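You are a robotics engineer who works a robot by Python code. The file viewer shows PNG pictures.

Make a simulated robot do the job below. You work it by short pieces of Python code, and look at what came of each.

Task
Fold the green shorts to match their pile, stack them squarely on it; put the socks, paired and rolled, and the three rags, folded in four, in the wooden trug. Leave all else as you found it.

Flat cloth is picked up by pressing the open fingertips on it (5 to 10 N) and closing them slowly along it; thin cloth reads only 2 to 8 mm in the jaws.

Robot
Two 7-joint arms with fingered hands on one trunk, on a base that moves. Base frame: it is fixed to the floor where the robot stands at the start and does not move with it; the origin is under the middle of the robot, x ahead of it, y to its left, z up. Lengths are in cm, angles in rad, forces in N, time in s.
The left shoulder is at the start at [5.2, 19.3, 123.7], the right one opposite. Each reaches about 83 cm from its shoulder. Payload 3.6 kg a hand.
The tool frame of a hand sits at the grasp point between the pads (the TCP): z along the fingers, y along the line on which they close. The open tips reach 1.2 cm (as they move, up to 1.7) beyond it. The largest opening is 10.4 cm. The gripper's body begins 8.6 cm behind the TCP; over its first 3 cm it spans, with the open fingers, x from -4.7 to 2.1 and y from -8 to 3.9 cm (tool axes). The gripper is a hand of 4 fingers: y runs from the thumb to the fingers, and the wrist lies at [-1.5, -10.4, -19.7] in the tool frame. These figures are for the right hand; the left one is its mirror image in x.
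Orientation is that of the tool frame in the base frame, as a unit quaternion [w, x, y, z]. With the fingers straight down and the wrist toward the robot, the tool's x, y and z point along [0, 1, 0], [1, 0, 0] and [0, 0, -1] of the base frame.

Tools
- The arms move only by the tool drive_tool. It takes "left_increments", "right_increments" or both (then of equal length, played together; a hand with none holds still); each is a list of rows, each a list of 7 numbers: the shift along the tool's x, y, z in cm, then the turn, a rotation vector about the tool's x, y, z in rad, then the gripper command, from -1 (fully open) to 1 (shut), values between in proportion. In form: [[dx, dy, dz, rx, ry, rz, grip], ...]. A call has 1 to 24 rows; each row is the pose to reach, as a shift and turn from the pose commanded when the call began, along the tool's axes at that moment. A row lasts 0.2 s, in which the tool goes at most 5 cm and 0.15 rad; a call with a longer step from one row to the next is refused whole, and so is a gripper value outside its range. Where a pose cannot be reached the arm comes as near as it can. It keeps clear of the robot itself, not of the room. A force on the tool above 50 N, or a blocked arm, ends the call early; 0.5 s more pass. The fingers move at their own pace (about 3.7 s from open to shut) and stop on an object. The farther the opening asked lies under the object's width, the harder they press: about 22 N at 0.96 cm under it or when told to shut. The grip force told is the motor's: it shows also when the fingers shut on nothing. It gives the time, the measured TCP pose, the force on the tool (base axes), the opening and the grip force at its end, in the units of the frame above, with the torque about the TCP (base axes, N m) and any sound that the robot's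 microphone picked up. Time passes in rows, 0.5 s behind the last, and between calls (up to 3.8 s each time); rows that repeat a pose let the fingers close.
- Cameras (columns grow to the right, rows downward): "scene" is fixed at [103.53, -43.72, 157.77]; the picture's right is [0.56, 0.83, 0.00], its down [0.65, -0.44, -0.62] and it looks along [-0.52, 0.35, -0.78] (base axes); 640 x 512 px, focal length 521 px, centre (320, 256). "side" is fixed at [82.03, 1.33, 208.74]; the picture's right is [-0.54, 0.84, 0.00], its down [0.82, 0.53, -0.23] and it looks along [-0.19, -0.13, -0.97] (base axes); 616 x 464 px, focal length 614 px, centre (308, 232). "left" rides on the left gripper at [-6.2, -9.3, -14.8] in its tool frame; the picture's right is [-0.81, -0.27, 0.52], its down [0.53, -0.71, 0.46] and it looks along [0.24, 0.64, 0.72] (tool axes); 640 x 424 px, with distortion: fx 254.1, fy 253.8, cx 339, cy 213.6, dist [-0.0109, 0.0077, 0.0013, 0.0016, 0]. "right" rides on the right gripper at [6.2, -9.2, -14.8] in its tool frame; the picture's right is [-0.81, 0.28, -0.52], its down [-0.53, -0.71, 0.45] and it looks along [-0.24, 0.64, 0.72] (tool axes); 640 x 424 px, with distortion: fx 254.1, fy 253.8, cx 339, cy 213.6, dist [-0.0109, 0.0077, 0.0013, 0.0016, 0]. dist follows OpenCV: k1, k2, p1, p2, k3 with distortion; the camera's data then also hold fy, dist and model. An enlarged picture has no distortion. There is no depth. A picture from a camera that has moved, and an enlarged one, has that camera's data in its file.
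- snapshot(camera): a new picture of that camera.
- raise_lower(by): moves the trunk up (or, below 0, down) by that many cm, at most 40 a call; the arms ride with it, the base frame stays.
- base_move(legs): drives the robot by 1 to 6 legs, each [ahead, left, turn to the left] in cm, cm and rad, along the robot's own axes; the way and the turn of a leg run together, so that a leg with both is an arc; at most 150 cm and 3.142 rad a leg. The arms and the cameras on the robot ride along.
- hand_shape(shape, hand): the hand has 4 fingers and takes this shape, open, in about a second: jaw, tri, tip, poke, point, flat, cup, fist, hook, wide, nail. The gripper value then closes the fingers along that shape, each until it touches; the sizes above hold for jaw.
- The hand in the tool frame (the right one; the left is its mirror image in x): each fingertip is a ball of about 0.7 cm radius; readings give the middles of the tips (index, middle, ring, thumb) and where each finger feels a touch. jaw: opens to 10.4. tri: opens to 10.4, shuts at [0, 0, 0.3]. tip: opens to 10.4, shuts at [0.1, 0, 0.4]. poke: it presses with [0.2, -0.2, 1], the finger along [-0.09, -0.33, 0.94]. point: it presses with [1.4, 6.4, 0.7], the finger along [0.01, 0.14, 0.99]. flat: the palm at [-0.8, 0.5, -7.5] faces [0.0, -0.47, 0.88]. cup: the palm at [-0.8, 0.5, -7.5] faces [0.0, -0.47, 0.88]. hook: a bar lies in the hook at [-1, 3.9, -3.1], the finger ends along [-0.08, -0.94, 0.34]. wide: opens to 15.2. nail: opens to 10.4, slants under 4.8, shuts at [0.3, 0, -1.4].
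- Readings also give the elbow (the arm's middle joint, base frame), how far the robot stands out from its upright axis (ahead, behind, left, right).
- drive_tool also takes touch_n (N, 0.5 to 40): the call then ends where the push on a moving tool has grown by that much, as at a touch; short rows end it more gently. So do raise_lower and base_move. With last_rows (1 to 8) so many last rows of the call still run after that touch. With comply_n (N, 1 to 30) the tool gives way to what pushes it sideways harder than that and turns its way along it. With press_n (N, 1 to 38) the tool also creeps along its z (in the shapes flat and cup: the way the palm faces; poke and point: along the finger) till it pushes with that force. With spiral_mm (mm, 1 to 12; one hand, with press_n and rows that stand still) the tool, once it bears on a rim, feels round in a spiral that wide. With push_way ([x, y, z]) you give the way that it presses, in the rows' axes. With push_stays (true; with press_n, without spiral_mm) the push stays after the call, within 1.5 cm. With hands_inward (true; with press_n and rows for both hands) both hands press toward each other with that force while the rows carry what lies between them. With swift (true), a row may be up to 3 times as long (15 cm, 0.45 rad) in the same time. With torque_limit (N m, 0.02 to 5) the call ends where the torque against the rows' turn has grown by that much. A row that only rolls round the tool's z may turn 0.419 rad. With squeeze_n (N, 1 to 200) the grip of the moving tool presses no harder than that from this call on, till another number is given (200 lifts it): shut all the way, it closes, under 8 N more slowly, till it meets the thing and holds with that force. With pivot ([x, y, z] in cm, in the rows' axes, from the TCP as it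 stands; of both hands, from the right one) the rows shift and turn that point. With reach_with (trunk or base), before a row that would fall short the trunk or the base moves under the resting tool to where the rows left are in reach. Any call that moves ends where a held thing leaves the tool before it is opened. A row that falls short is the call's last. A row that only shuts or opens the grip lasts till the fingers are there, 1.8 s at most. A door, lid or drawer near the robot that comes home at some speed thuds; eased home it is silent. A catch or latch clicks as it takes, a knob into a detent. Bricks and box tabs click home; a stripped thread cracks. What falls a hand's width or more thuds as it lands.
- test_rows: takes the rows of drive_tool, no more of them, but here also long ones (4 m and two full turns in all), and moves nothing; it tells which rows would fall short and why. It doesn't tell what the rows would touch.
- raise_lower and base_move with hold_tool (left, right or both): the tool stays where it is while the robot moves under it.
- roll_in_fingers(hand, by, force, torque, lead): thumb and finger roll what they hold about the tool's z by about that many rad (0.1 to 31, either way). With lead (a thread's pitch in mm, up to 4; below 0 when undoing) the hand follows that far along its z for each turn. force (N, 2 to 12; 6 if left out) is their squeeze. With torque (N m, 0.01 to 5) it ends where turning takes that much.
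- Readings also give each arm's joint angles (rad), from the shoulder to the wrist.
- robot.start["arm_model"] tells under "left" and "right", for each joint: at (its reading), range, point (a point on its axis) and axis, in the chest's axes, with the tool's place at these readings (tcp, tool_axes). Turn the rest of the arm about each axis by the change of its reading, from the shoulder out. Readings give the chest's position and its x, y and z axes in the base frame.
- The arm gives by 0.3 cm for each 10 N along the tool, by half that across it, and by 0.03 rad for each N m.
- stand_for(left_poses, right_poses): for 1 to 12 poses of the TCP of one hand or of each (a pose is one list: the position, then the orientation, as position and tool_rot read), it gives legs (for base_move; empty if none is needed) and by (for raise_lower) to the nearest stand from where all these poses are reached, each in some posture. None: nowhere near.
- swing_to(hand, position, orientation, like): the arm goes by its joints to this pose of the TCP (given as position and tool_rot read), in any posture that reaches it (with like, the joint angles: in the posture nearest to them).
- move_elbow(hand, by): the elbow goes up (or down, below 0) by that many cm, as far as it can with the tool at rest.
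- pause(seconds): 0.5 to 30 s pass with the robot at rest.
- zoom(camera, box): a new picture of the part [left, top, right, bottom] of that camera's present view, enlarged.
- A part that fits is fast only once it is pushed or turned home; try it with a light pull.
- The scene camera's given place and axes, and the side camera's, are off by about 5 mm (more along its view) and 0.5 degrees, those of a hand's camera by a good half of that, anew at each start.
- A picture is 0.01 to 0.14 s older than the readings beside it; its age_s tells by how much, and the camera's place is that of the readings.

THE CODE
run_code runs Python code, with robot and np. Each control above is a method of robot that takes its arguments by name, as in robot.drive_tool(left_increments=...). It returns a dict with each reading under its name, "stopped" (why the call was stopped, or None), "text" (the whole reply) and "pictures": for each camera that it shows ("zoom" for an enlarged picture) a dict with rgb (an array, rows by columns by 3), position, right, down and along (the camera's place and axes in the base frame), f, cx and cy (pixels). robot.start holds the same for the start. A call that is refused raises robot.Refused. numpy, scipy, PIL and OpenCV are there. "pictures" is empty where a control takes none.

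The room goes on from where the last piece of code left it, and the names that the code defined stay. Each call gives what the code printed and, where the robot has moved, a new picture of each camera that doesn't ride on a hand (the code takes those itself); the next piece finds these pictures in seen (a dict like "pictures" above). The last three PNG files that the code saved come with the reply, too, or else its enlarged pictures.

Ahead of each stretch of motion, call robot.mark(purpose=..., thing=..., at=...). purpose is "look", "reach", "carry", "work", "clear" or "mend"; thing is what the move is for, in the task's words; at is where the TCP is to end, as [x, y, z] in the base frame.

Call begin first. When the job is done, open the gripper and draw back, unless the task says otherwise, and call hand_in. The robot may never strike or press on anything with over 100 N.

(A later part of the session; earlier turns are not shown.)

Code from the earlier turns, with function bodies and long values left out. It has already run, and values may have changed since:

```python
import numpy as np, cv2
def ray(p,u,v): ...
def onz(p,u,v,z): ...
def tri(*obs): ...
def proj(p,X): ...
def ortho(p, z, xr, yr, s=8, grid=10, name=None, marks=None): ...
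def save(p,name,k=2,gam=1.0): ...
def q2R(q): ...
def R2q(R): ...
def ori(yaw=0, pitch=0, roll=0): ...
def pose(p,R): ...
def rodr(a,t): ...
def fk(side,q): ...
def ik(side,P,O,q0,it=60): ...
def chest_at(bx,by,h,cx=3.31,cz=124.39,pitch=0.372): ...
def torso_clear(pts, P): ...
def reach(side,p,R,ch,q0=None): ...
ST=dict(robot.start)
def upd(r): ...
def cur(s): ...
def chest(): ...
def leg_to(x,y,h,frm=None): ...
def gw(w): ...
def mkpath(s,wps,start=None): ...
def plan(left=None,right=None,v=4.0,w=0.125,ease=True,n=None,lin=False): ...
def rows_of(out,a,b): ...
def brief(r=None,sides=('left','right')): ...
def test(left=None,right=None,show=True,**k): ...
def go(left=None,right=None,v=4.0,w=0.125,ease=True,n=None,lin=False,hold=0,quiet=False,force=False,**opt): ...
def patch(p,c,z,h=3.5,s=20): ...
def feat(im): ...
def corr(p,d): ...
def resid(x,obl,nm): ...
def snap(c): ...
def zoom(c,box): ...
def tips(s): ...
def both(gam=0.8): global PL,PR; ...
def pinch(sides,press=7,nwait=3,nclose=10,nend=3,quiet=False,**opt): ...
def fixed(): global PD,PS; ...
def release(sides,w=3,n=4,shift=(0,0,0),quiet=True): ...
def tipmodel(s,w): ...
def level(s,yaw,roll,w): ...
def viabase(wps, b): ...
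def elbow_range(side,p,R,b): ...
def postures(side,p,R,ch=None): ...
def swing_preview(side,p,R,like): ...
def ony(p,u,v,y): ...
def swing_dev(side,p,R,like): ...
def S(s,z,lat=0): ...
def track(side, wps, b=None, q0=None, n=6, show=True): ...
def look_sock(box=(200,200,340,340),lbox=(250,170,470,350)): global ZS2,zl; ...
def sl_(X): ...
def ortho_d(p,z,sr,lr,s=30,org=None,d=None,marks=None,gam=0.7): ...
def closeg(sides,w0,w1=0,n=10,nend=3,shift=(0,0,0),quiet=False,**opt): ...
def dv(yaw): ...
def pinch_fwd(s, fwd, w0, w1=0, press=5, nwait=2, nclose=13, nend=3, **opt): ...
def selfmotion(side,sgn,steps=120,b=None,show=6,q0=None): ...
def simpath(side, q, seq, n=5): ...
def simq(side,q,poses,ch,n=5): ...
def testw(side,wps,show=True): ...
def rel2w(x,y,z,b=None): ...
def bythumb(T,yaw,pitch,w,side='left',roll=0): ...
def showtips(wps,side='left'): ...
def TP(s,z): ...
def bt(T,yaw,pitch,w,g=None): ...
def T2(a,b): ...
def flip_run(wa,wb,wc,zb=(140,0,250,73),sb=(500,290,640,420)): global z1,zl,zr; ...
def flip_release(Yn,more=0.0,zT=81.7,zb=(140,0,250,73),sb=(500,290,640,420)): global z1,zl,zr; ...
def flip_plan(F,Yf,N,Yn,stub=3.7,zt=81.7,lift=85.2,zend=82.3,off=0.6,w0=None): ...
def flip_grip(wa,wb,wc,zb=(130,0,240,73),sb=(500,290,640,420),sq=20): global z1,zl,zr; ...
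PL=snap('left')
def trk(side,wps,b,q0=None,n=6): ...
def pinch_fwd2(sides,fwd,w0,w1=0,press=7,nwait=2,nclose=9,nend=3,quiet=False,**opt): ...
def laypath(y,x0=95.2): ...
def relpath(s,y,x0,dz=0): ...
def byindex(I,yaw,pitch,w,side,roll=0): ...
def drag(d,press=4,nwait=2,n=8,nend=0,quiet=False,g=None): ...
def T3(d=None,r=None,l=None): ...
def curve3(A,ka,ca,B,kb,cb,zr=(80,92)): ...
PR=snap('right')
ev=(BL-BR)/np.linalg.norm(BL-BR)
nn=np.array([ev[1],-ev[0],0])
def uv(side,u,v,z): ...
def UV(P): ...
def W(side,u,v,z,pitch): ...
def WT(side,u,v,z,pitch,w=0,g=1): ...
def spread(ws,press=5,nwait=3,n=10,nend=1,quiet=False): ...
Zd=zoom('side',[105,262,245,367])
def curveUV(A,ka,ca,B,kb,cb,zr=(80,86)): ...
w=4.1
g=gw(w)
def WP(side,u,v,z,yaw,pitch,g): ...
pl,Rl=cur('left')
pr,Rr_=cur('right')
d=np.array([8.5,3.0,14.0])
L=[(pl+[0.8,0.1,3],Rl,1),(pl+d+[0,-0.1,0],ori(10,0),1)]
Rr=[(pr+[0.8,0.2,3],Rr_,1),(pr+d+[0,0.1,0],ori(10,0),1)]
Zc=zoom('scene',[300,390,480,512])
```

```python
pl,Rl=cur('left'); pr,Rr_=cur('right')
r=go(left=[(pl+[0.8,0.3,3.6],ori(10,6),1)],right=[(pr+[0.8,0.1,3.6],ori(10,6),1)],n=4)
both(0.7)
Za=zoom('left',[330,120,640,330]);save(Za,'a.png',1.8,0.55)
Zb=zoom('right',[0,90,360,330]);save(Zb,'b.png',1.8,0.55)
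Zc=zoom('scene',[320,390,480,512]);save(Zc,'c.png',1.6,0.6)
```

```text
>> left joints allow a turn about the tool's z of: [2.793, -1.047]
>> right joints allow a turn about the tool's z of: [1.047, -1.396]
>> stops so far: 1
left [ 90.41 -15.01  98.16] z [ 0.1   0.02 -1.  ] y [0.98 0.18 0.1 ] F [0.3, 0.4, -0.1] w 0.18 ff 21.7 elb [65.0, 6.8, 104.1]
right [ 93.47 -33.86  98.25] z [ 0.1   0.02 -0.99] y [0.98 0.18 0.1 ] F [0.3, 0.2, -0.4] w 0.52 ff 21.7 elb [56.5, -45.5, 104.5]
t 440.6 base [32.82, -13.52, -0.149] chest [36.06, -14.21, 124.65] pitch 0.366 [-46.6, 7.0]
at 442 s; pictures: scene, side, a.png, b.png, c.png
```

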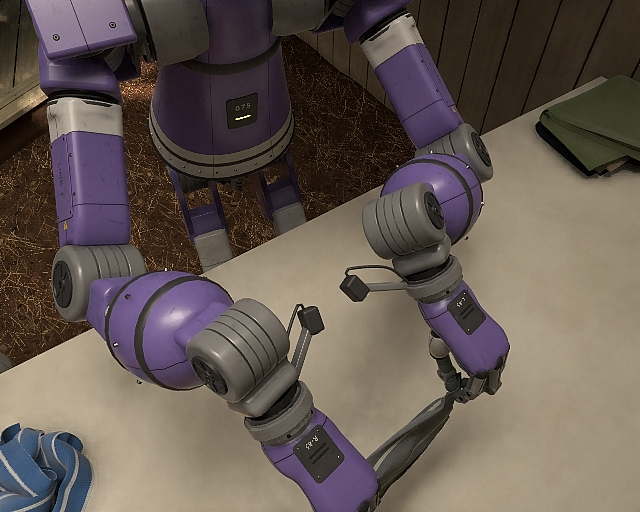

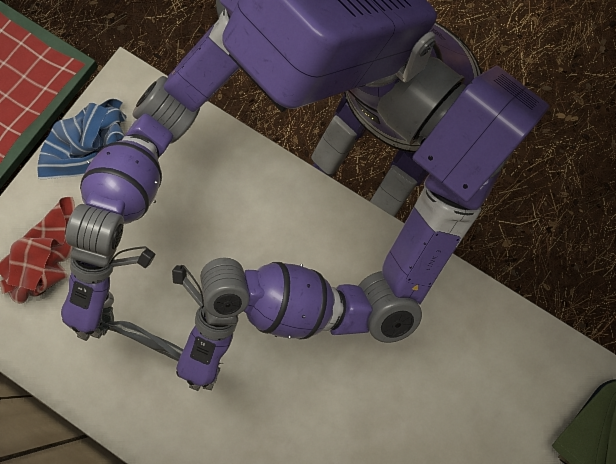

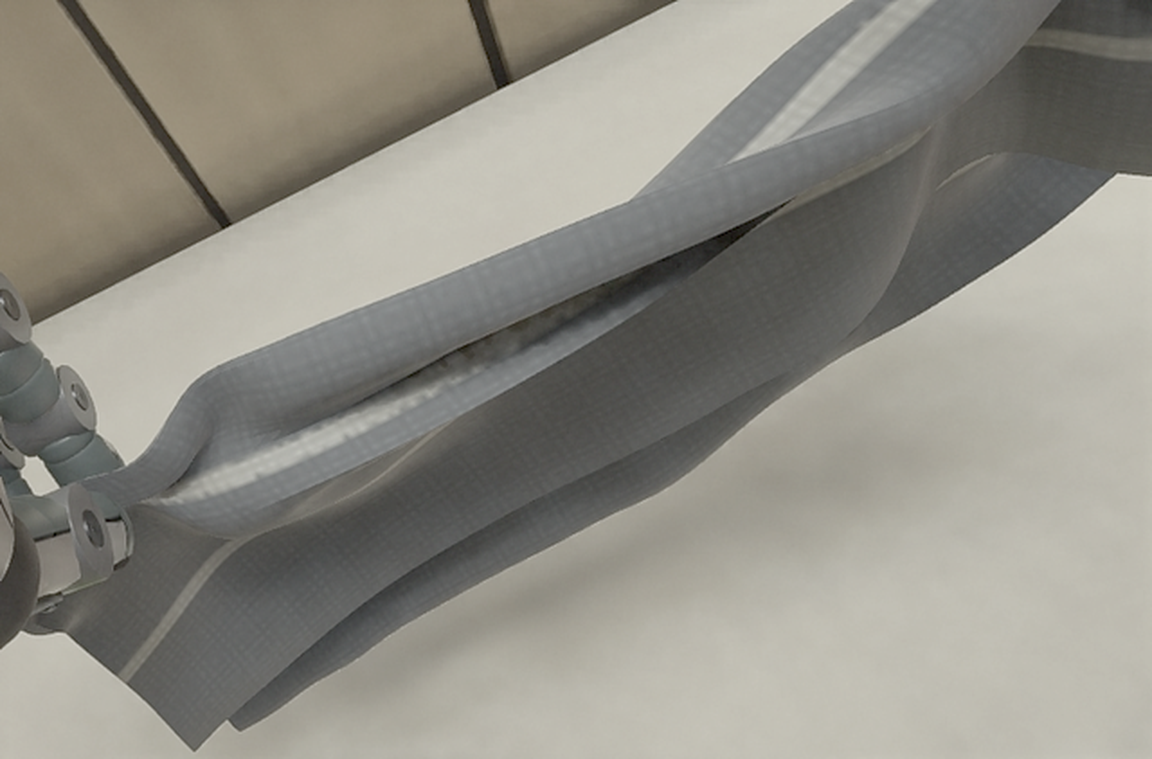

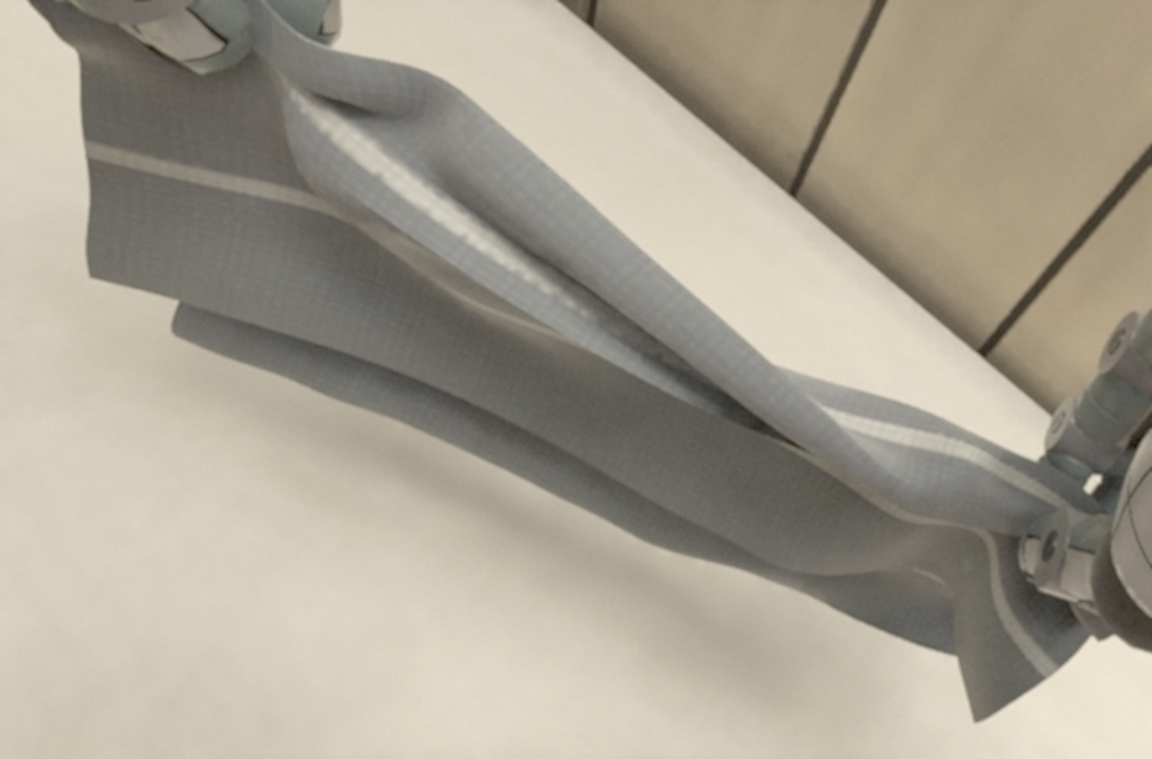

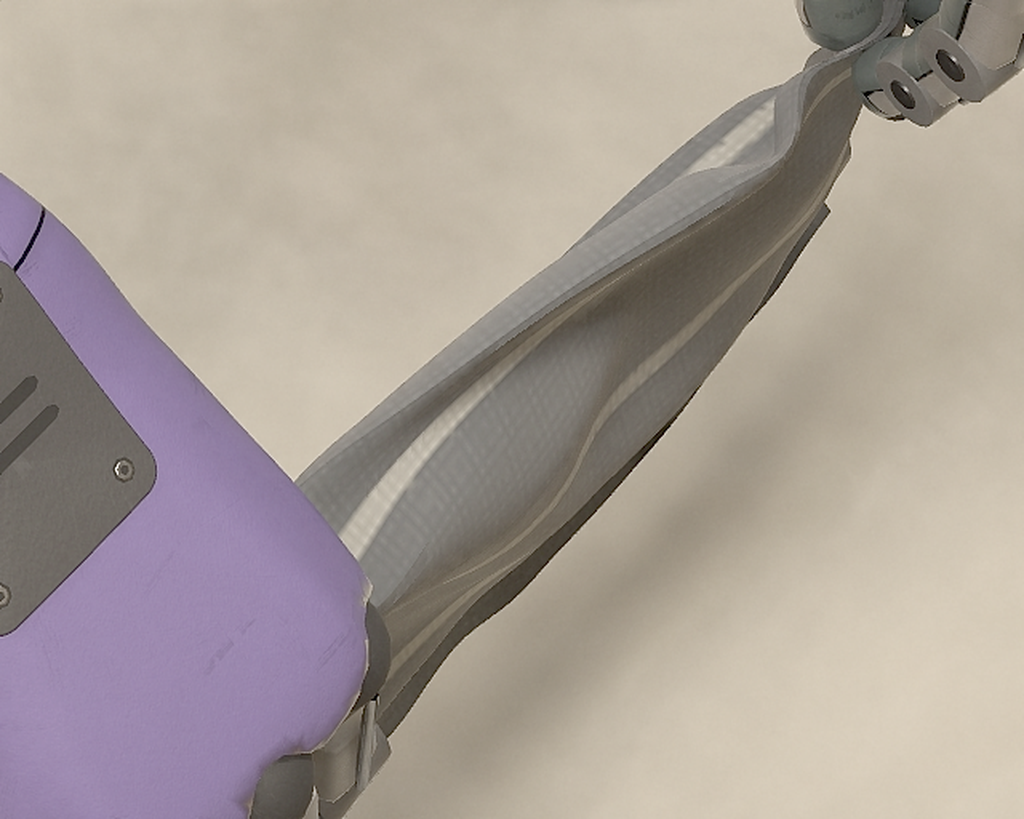

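```python
pl,Rl=cur('left'); pr,Rr_=cur('right')
def lay(p,sv):
    q=np.array([p[0],p[1],0])+ev*sv
    return [(q+nn*u+[0,0,z],ori(10,pt),1) for u,z,pt in [(-2.0,94.6,10),(-6.5,90.2,16),(-11.5,86.4,22),(-15.8,84.2,25),(-17.2,82.1,25)]]
L=lay(pl,0.2); Rr=lay(pr,-0.2)
robot.mark(purpose='work',thing='grey rag',at=L[-1][0].tolist())
r=go(left=L,right=Rr,v=1.8)
both(0.7)
Zc=zoom('scene',[220,330,440,506]);save(Zc,'c.png',1.8,0.6)
```

```text
>> left joints allow a turn about the tool's z of: [5.585, -1.222]
>> right joints allow a turn about the tool's z of: [0.524, -0.698]
>> stops so far: 1
left [ 73.5  -17.79  82.18] z [ 0.41  0.07 -0.91] y [0.89 0.16 0.42] F [0.1, -0.3, 0.4] w 0.16 ff 21.3 elb [52.3, 9.4, 95.2]
right [ 76.5  -37.07  82.14] z [ 0.41  0.07 -0.91] y [0.89 0.16 0.42] F [0.2, 0.9, -0.1] w 0.47 ff 22.2 elb [31.3, -49.0, 97.0]
t 446.5 base [32.82, -13.52, -0.149] chest [36.05, -14.21, 124.67] pitch 0.366 [-46.6, 7.0]
at 447 s; pictures: scene, side, a.png, b.png, c.png
```

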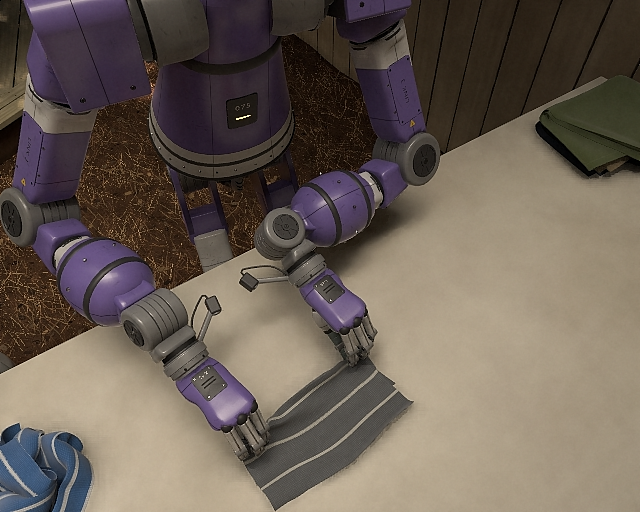

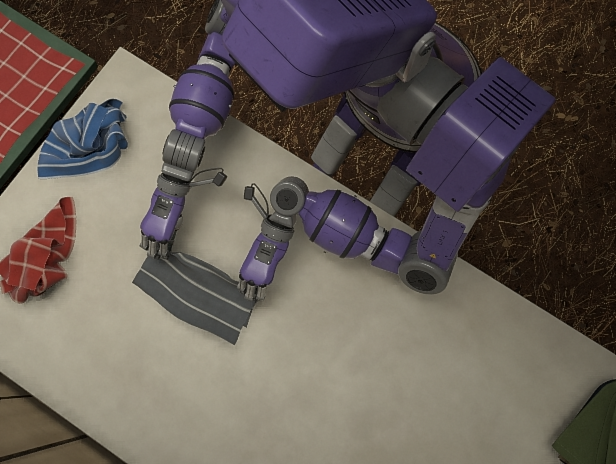

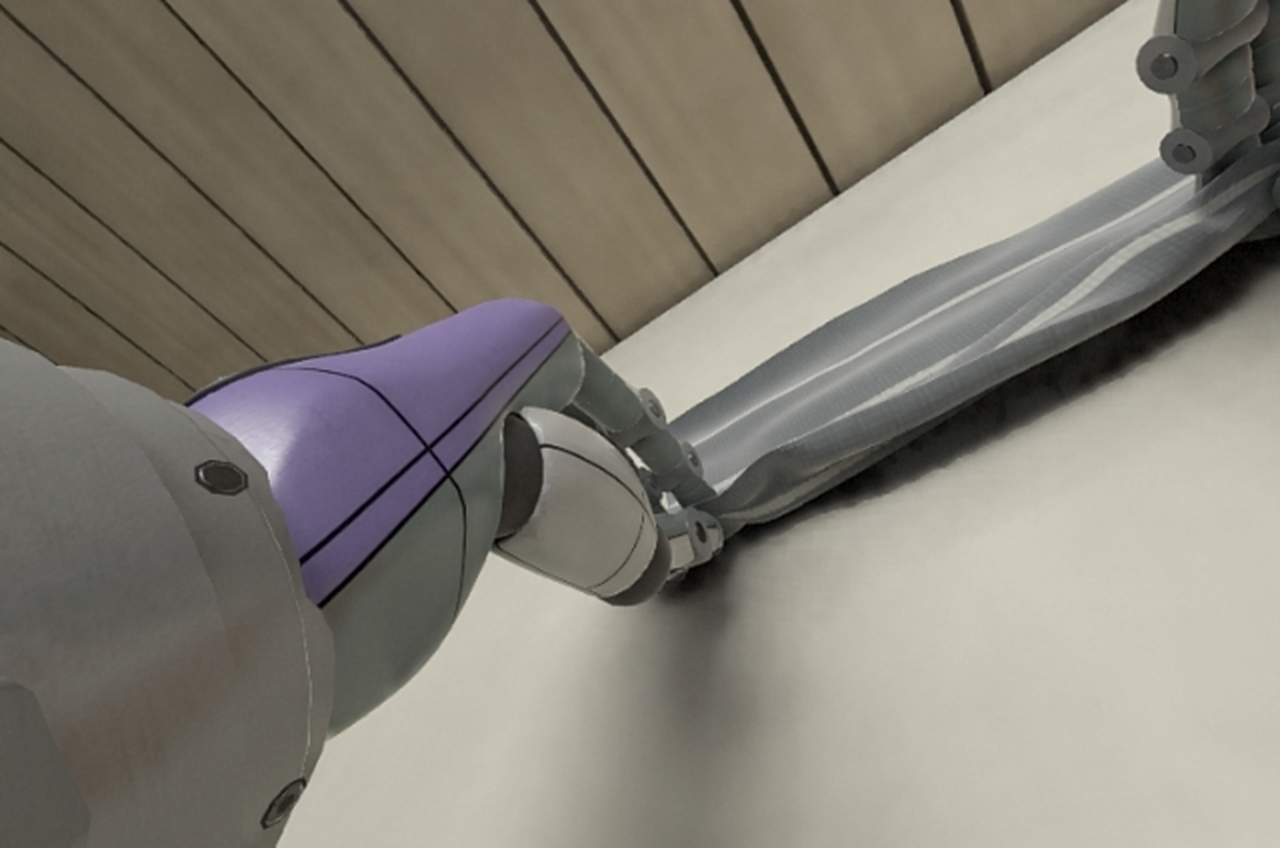

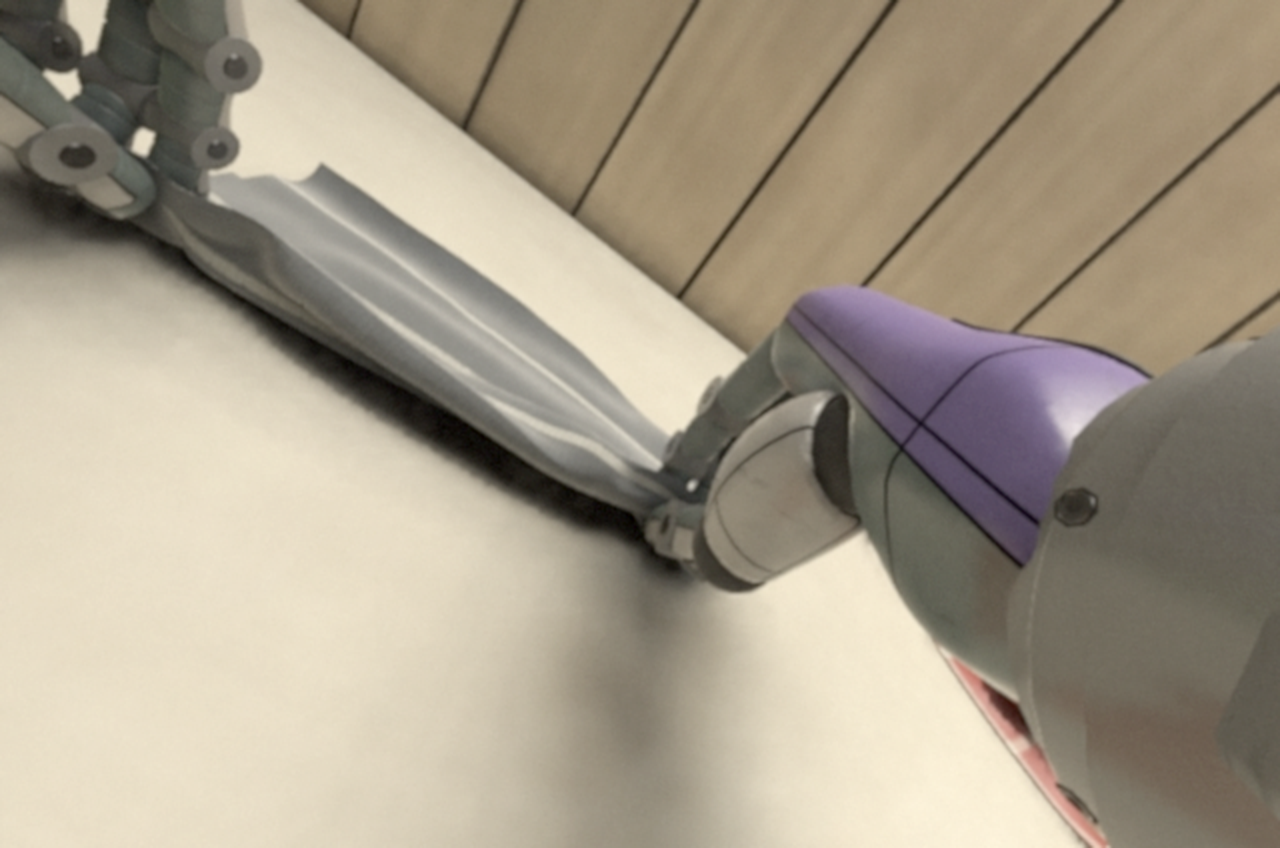

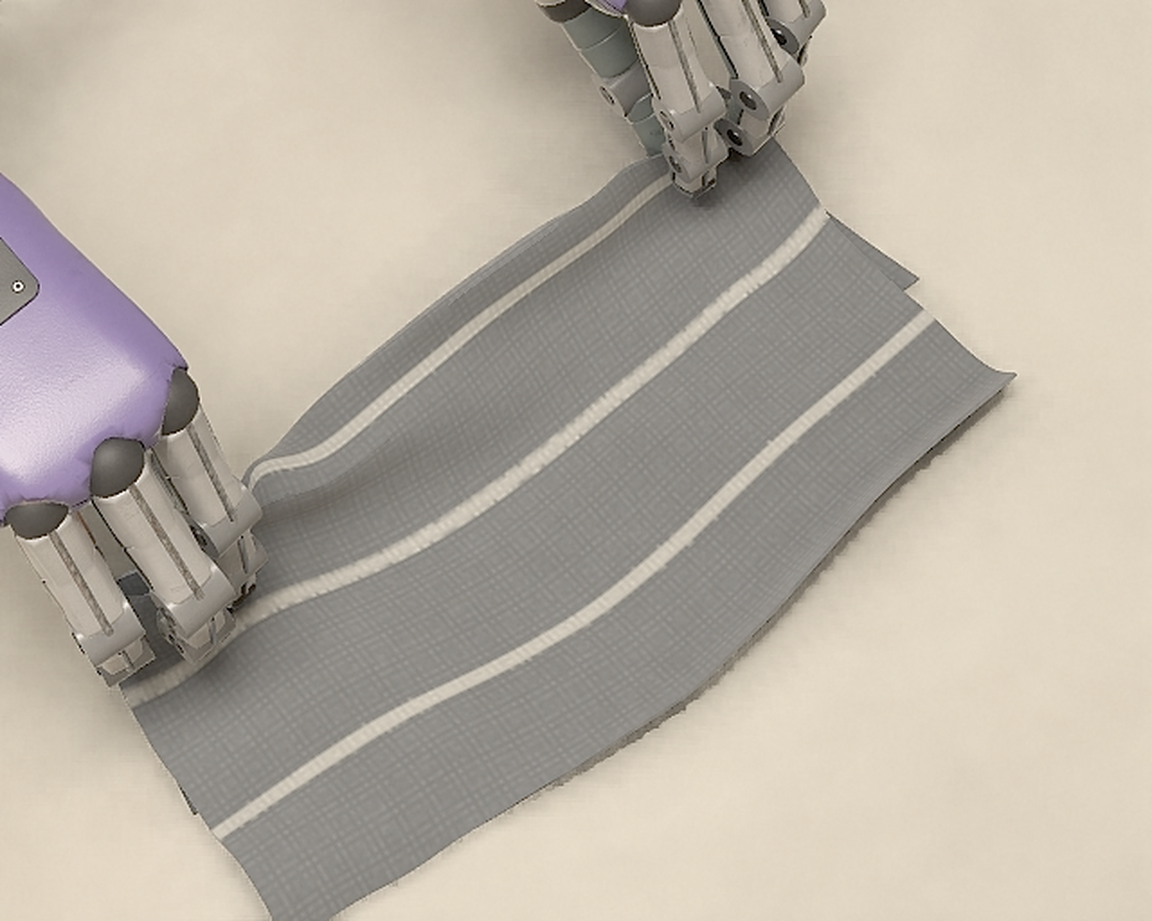

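```python
def relp(s):
    t=tips(s)[3]; t=np.array([t[0],t[1],0])
    return [bythumb(t+nn*u+[0,0,z],10,pt,w,s) for u,z,pt,w in [(-0.9,81.6,25,1.6),(-2.8,81.4,25,3.2),(-4.6,82.4,24,4.2),(-4.5,87.5,16,4.3)]]
L=relp('left'); Rr=relp('right')
robot.mark(purpose='clear',thing='grey rag',at=L[-1][0].tolist())
r=go(left=L,right=Rr,n=11,ease=False)
both(0.7)
Zc=zoom('scene',[220,330,440,506]);save(Zc,'c.png',1.8,0.6)
Zd=zoom('side',[115,230,275,350]); ortho(Zd,80.2,(66,94),(-44,-8),s=26,grid=2,name='b.png')
```

```text
>> left joints allow a turn about the tool's z of: [5.585, -0.698]
>> right joints allow a turn about the tool's z of: [0.873, -4.712]
>> stops so far: 1
left [ 71.55 -18.54  88.52] z [ 0.27  0.04 -0.96] y [0.95 0.17 0.28] F [0.5, 0.3, 0.1] w 3.98 ff 0.2 elb [50.8, 6.9, 94.3]
right [ 74.27 -37.36  88.57] z [ 0.28  0.04 -0.96] y [0.95 0.17 0.28] F [0.2, 0.1, -0.1] w 4.16 ff 0.0 elb [32.9, -52.0, 98.7]
t 449.2 base [32.82, -13.52, -0.149] chest [36.06, -14.21, 124.65] pitch 0.366 [-46.6, 7.0]
at 449 s; pictures: scene, side, a.png, c.png, b.png
```

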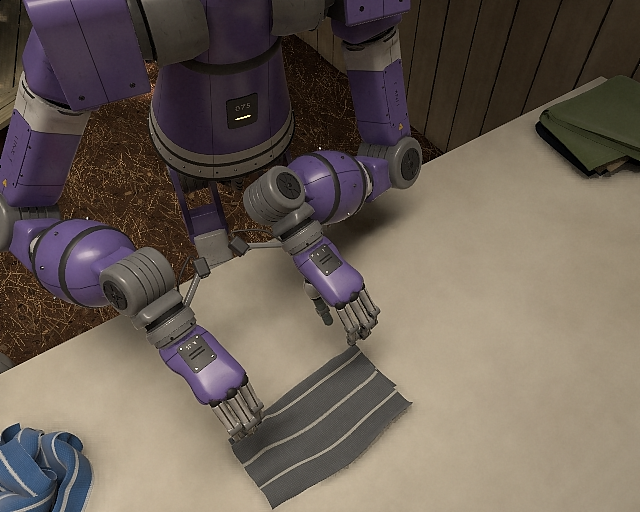

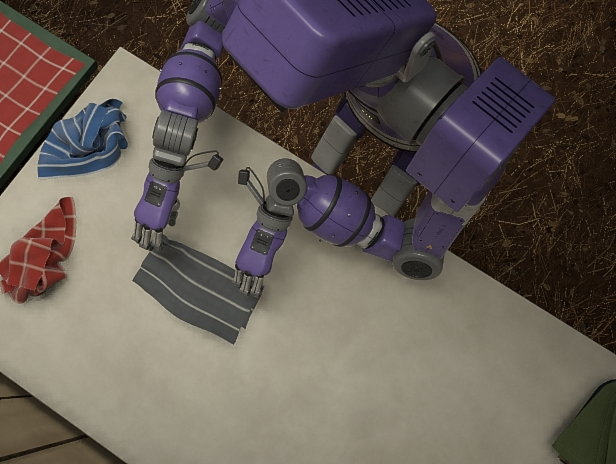

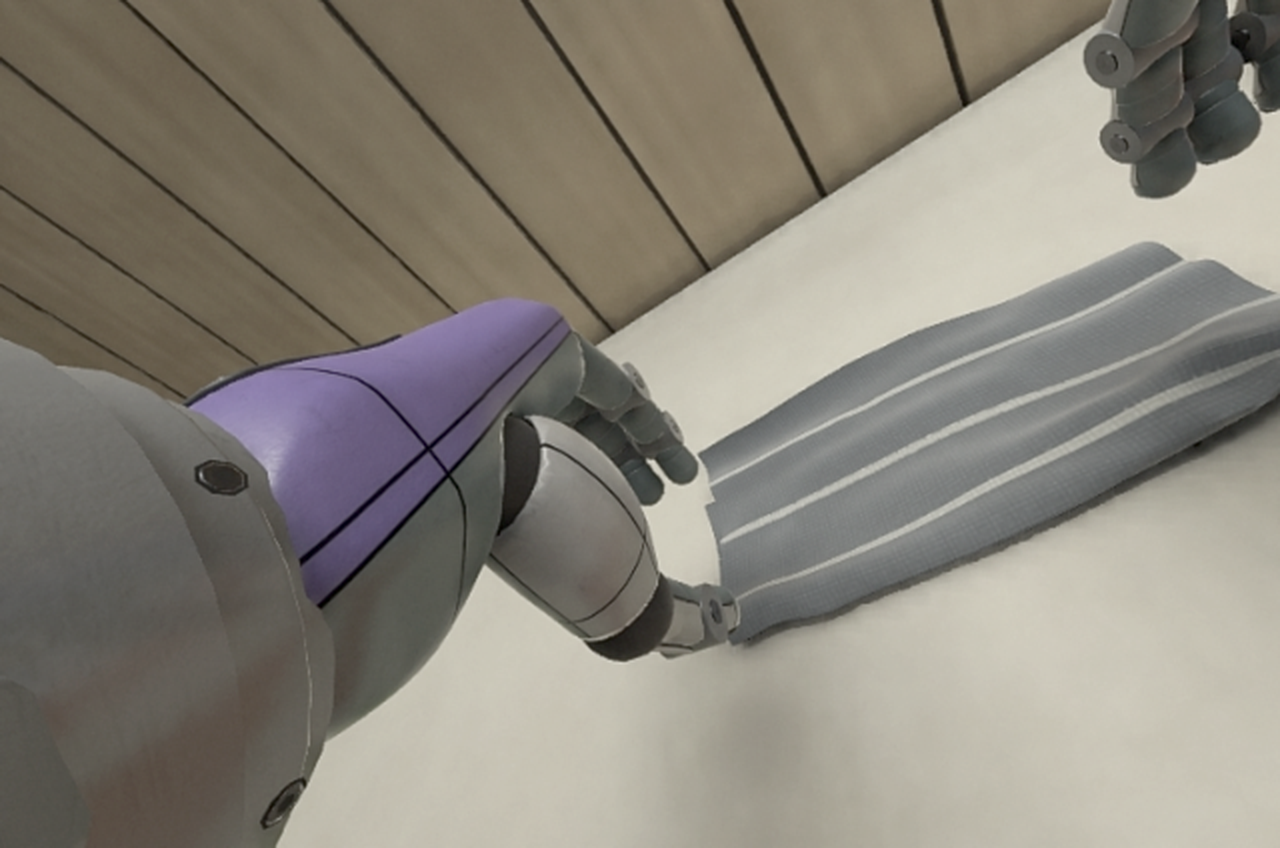

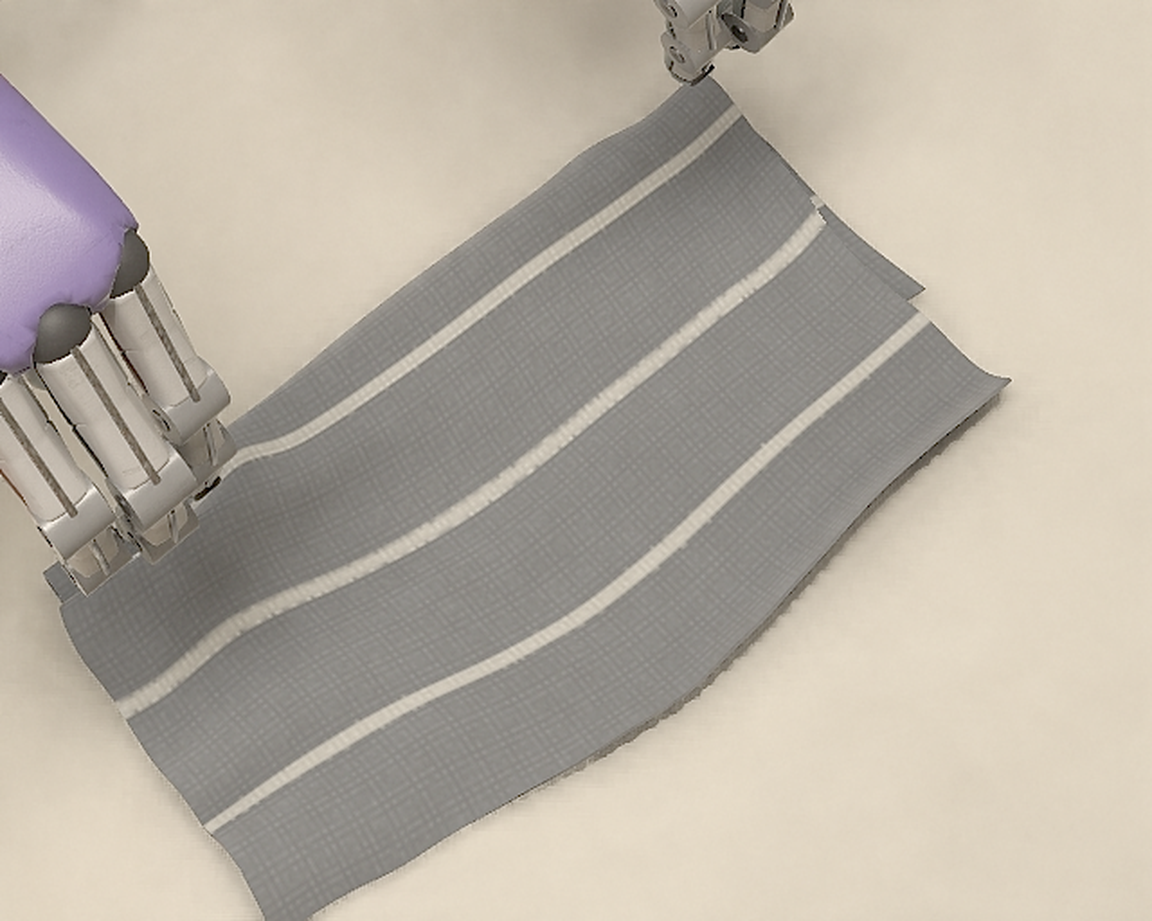

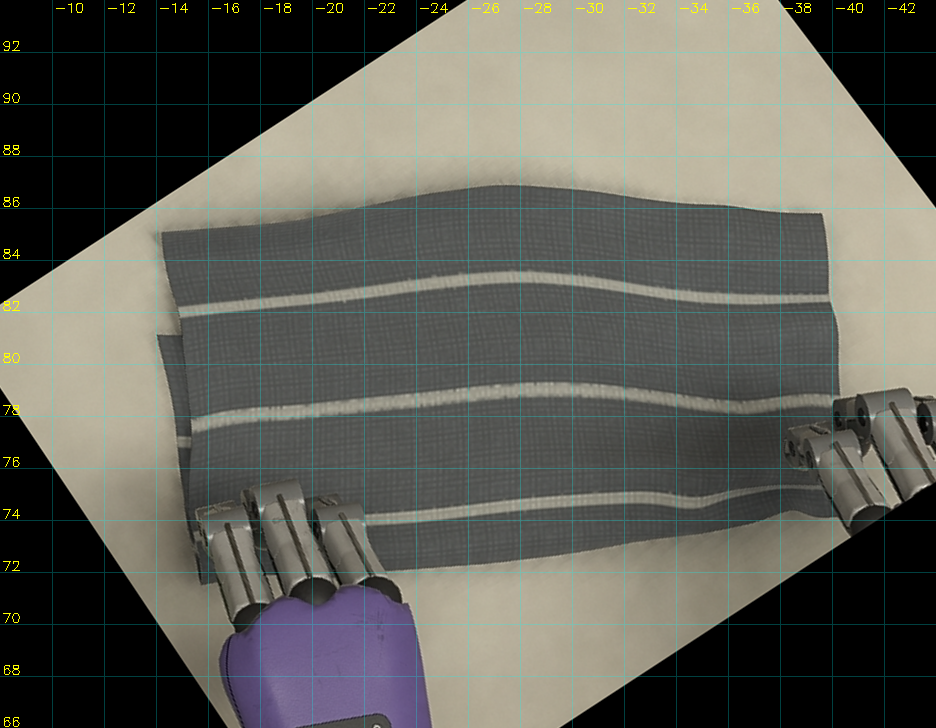

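```python
Za=zoom('left',[480,90,640,200]);save(Za,'a.png',1.7,0.55)
Zb=zoom('right',[60,80,380,300]);save(Zb,'b.png',1.8,0.55)
Zd=zoom('side',[120,250,260,355]);save(Zd,'c.png',1.8,0.55)
```

```text
at 449 s; pictures: a.png, b.png, c.png
```

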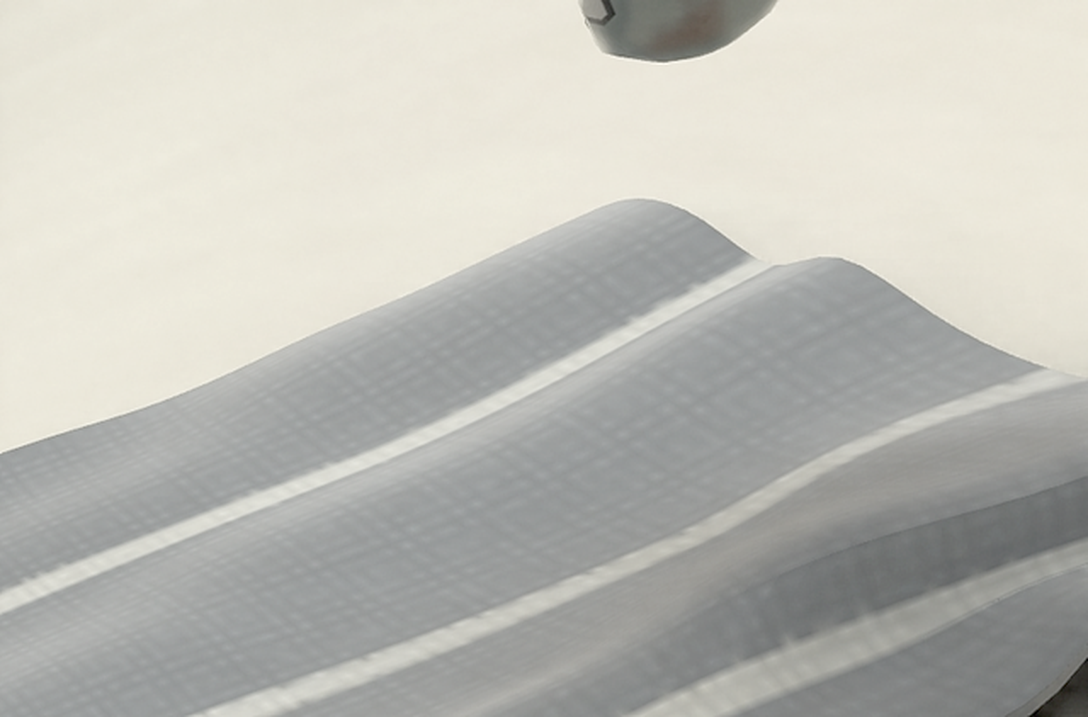

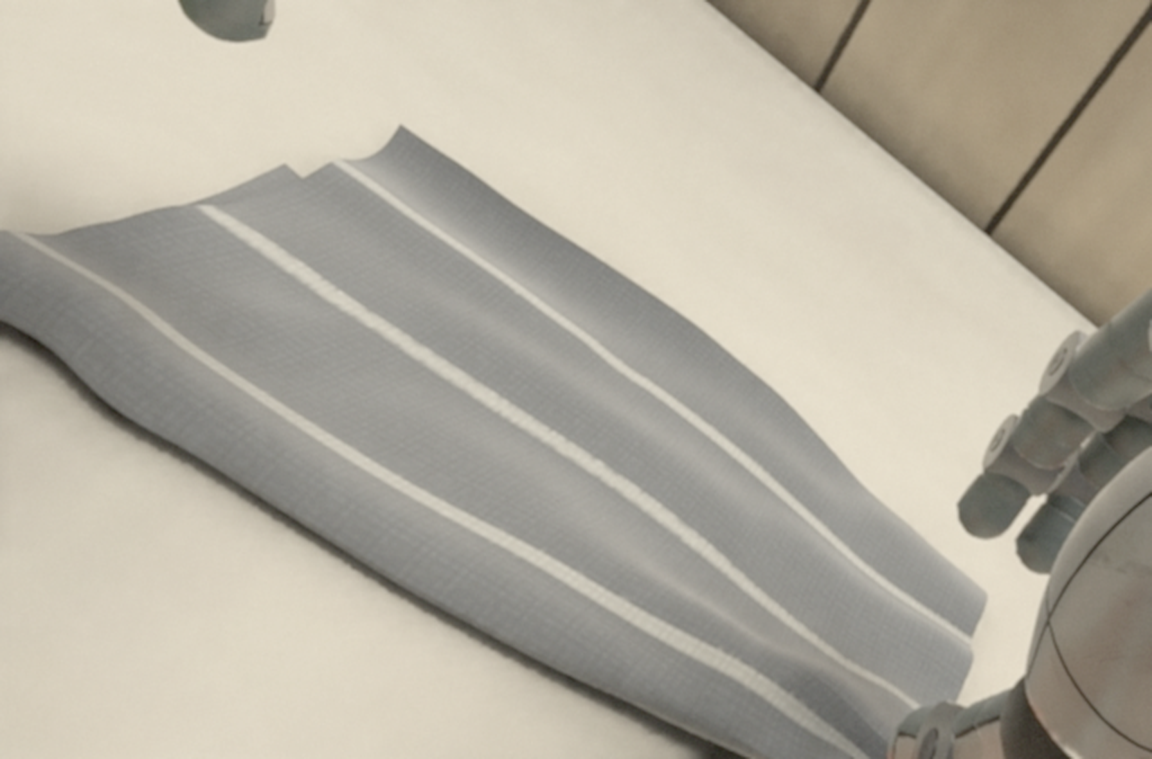

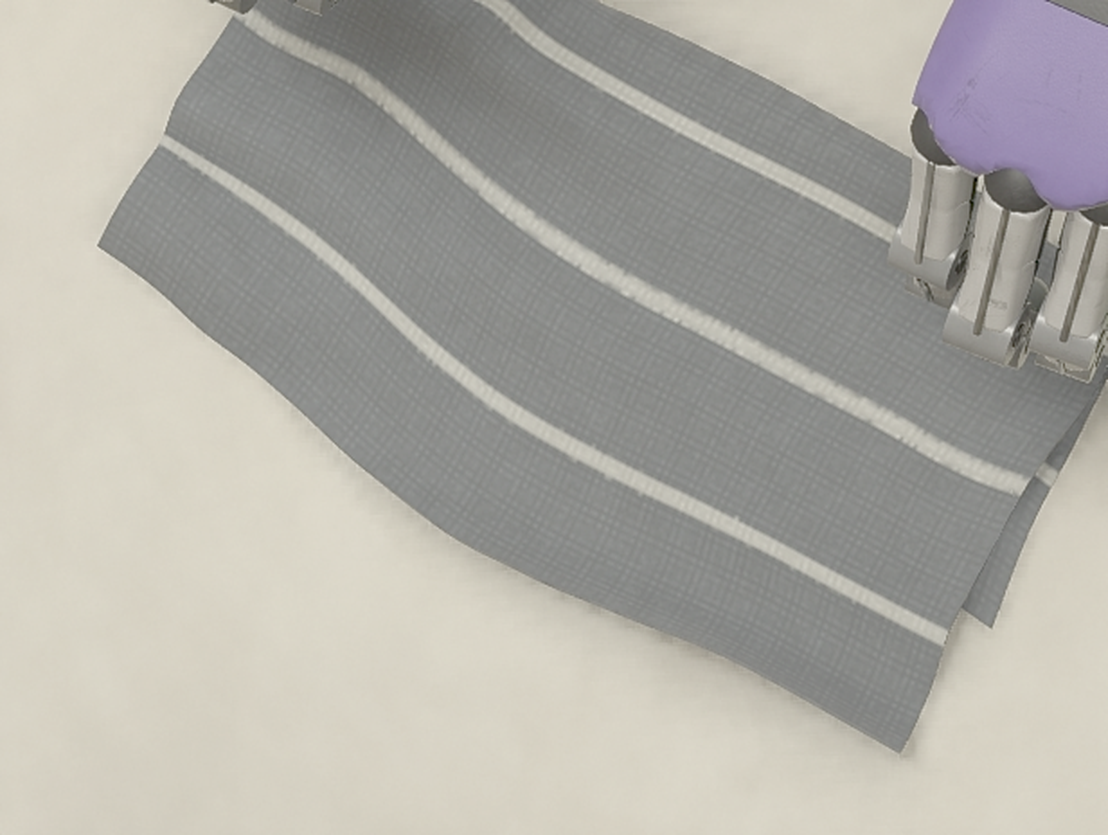

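```python
w=3.0; g=gw(w)
L=[((82,-17.9,86),ori(5,5),g),((84.2,-17.9,83),ori(3,1),g),((84.2,-17.9,81.45),ori(3,0.8),g)]
Rr=[((82.5,-36.8,86),ori(5,5),g),((84.3,-36.7,83),ori(3,1),g),((84.3,-36.7,81.45),ori(3,0.8),g)]
robot.mark(purpose='mend',thing='grey rag',at=list(L[-1][0]))
r=go(left=L,right=Rr,v=2.4,quiet=True); print(tips('left'),tips('right'))
both(0.7)
Zb=zoom('right',[0,0,200,133]);save(Zb,'b.png',1.5,0.55)
Za=zoom('left',[470,20,640,133]);save(Za,'a.png',1.5,0.55)
save(PL,'c.png',1.6,0.6)
```

```text
[[ 86.5  -18.3   81.09]
 [ 86.38 -16.6   81.03]
 [ 86.23 -14.9   81.43]
 [ 81.97 -17.98  81.12]] [[ 86.56 -35.97  81.06]
 [ 86.61 -37.69  81.05]
 [ 86.8  -39.28  81.37]
 [ 82.1  -36.75  81.1 ]]
at 451 s; pictures: scene, side, b.png, a.png, c.png
```

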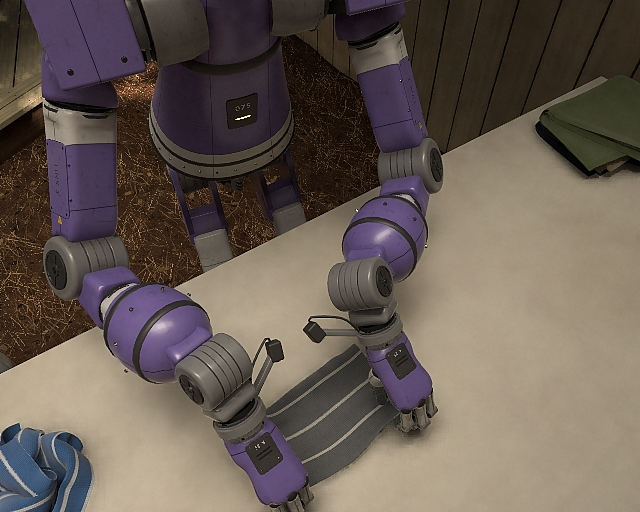

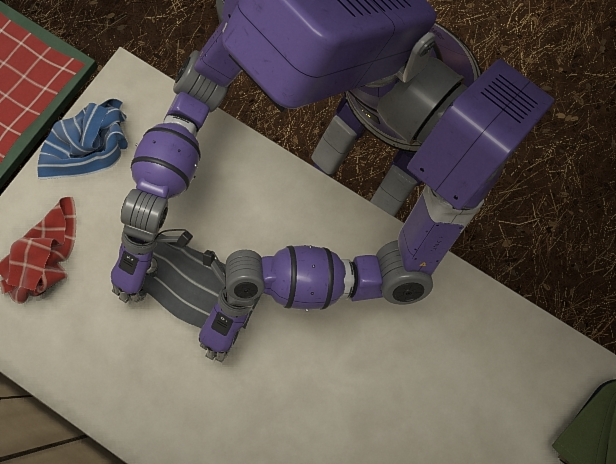

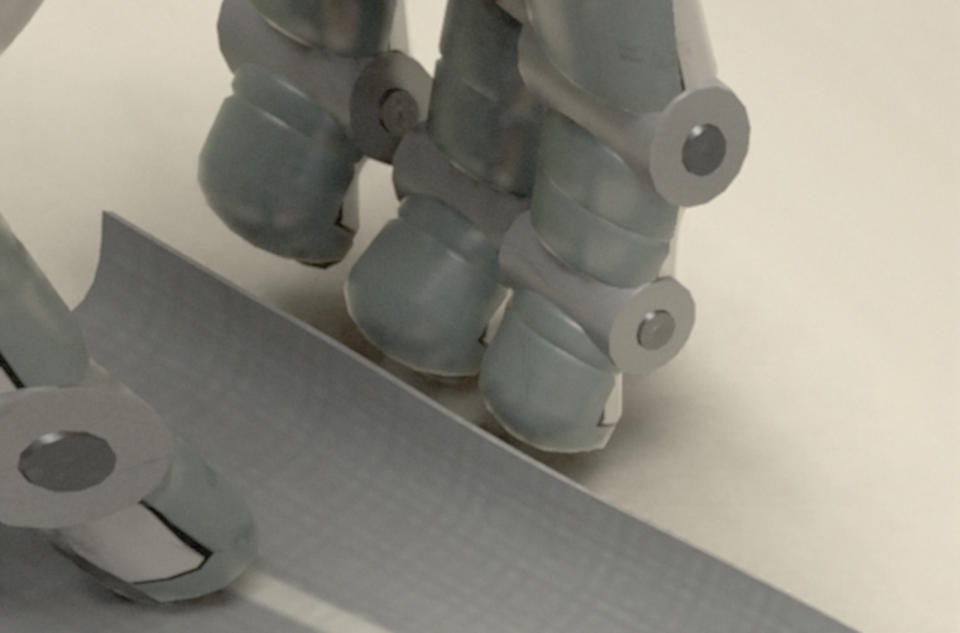

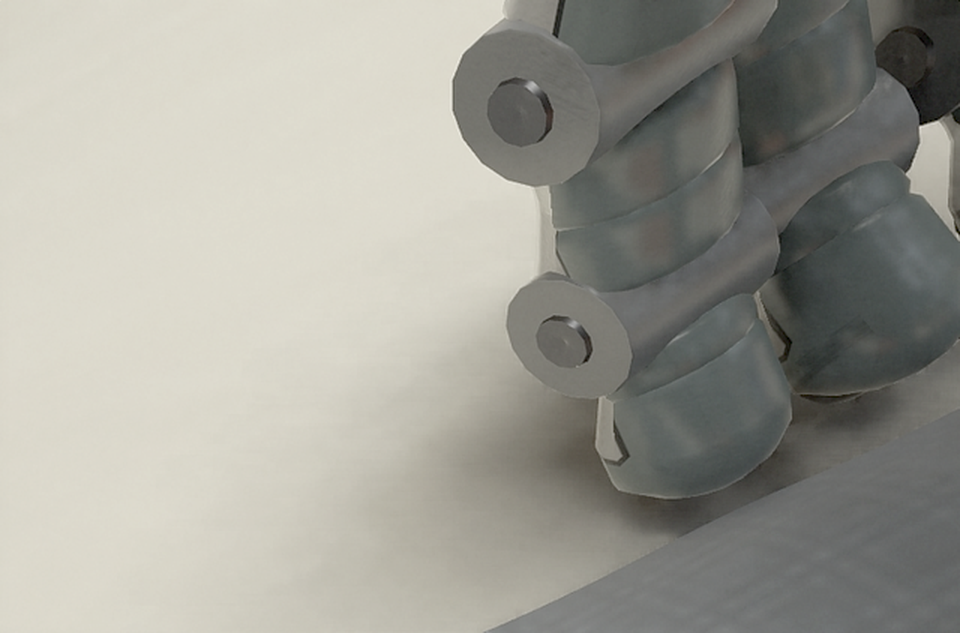

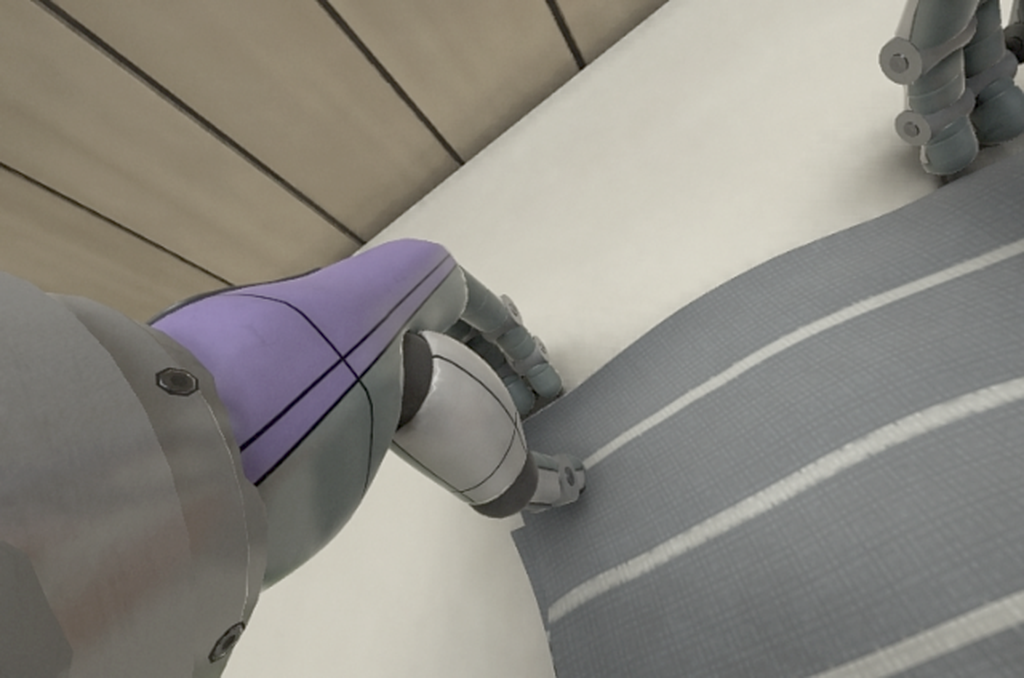

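```python
r=pinch(('left','right'),press=8,nwait=3,nclose=9,nend=3); print(tips('left'),tips('right'))
both(0.7)
Zb=zoom('right',[0,0,200,133]);save(Zb,'b.png',1.5,0.55)
Za=zoom('left',[470,20,640,133]);save(Za,'a.png',1.5,0.55)
Zc=zoom('scene',[250,370,450,512]);save(Zc,'c.png',1.8,0.6)
```

```text
>> left_mean force: [-0.08, 0.56, 7.32]
>> left_touch: [[-0.79, 0.83, 1.13], -, -, -]
>> right_mean force: [-0.01, -0.34, 7.42]
>> left joints allow a turn about the tool's z of: [2.618, -1.745]
>> right joints allow a turn about the tool's z of: [1.047, -1.745]
>> stops so far: 1
left [ 84.27 -17.73  81.04] z [ 0.02  0.   -1.  ] y [1.   0.06 0.02] F [0.7, 1.8, 7.8] w 0.43 ff 21.6 elb [56.7, 6.4, 96.9]
right [ 84.5  -36.68  81.21] z [ 0.02  0.01 -1.  ] y [1.   0.05 0.02] F [0.4, -1.7, 7.7] w 0.38 ff 22.0 elb [46.01, -46.09, 97.4]
t 456.2 base [32.82, -13.51, -0.149] chest [35.97, -14.16, 124.61] pitch 0.366 [-46.6, 7.0]
[[ 85.16 -18.35  80.77]
 [ 84.82 -16.54  80.89]
 [ 84.48 -14.91  81.04]
 [ 84.28 -17.88  81.01]] [[ 85.27 -35.81  80.79]
 [ 85.55 -37.67  80.82]
 [ 84.92 -39.42  81.17]
 [ 84.33 -36.82  81.27]]
at 456 s; pictures: scene, side, b.png, a.png, c.png
```

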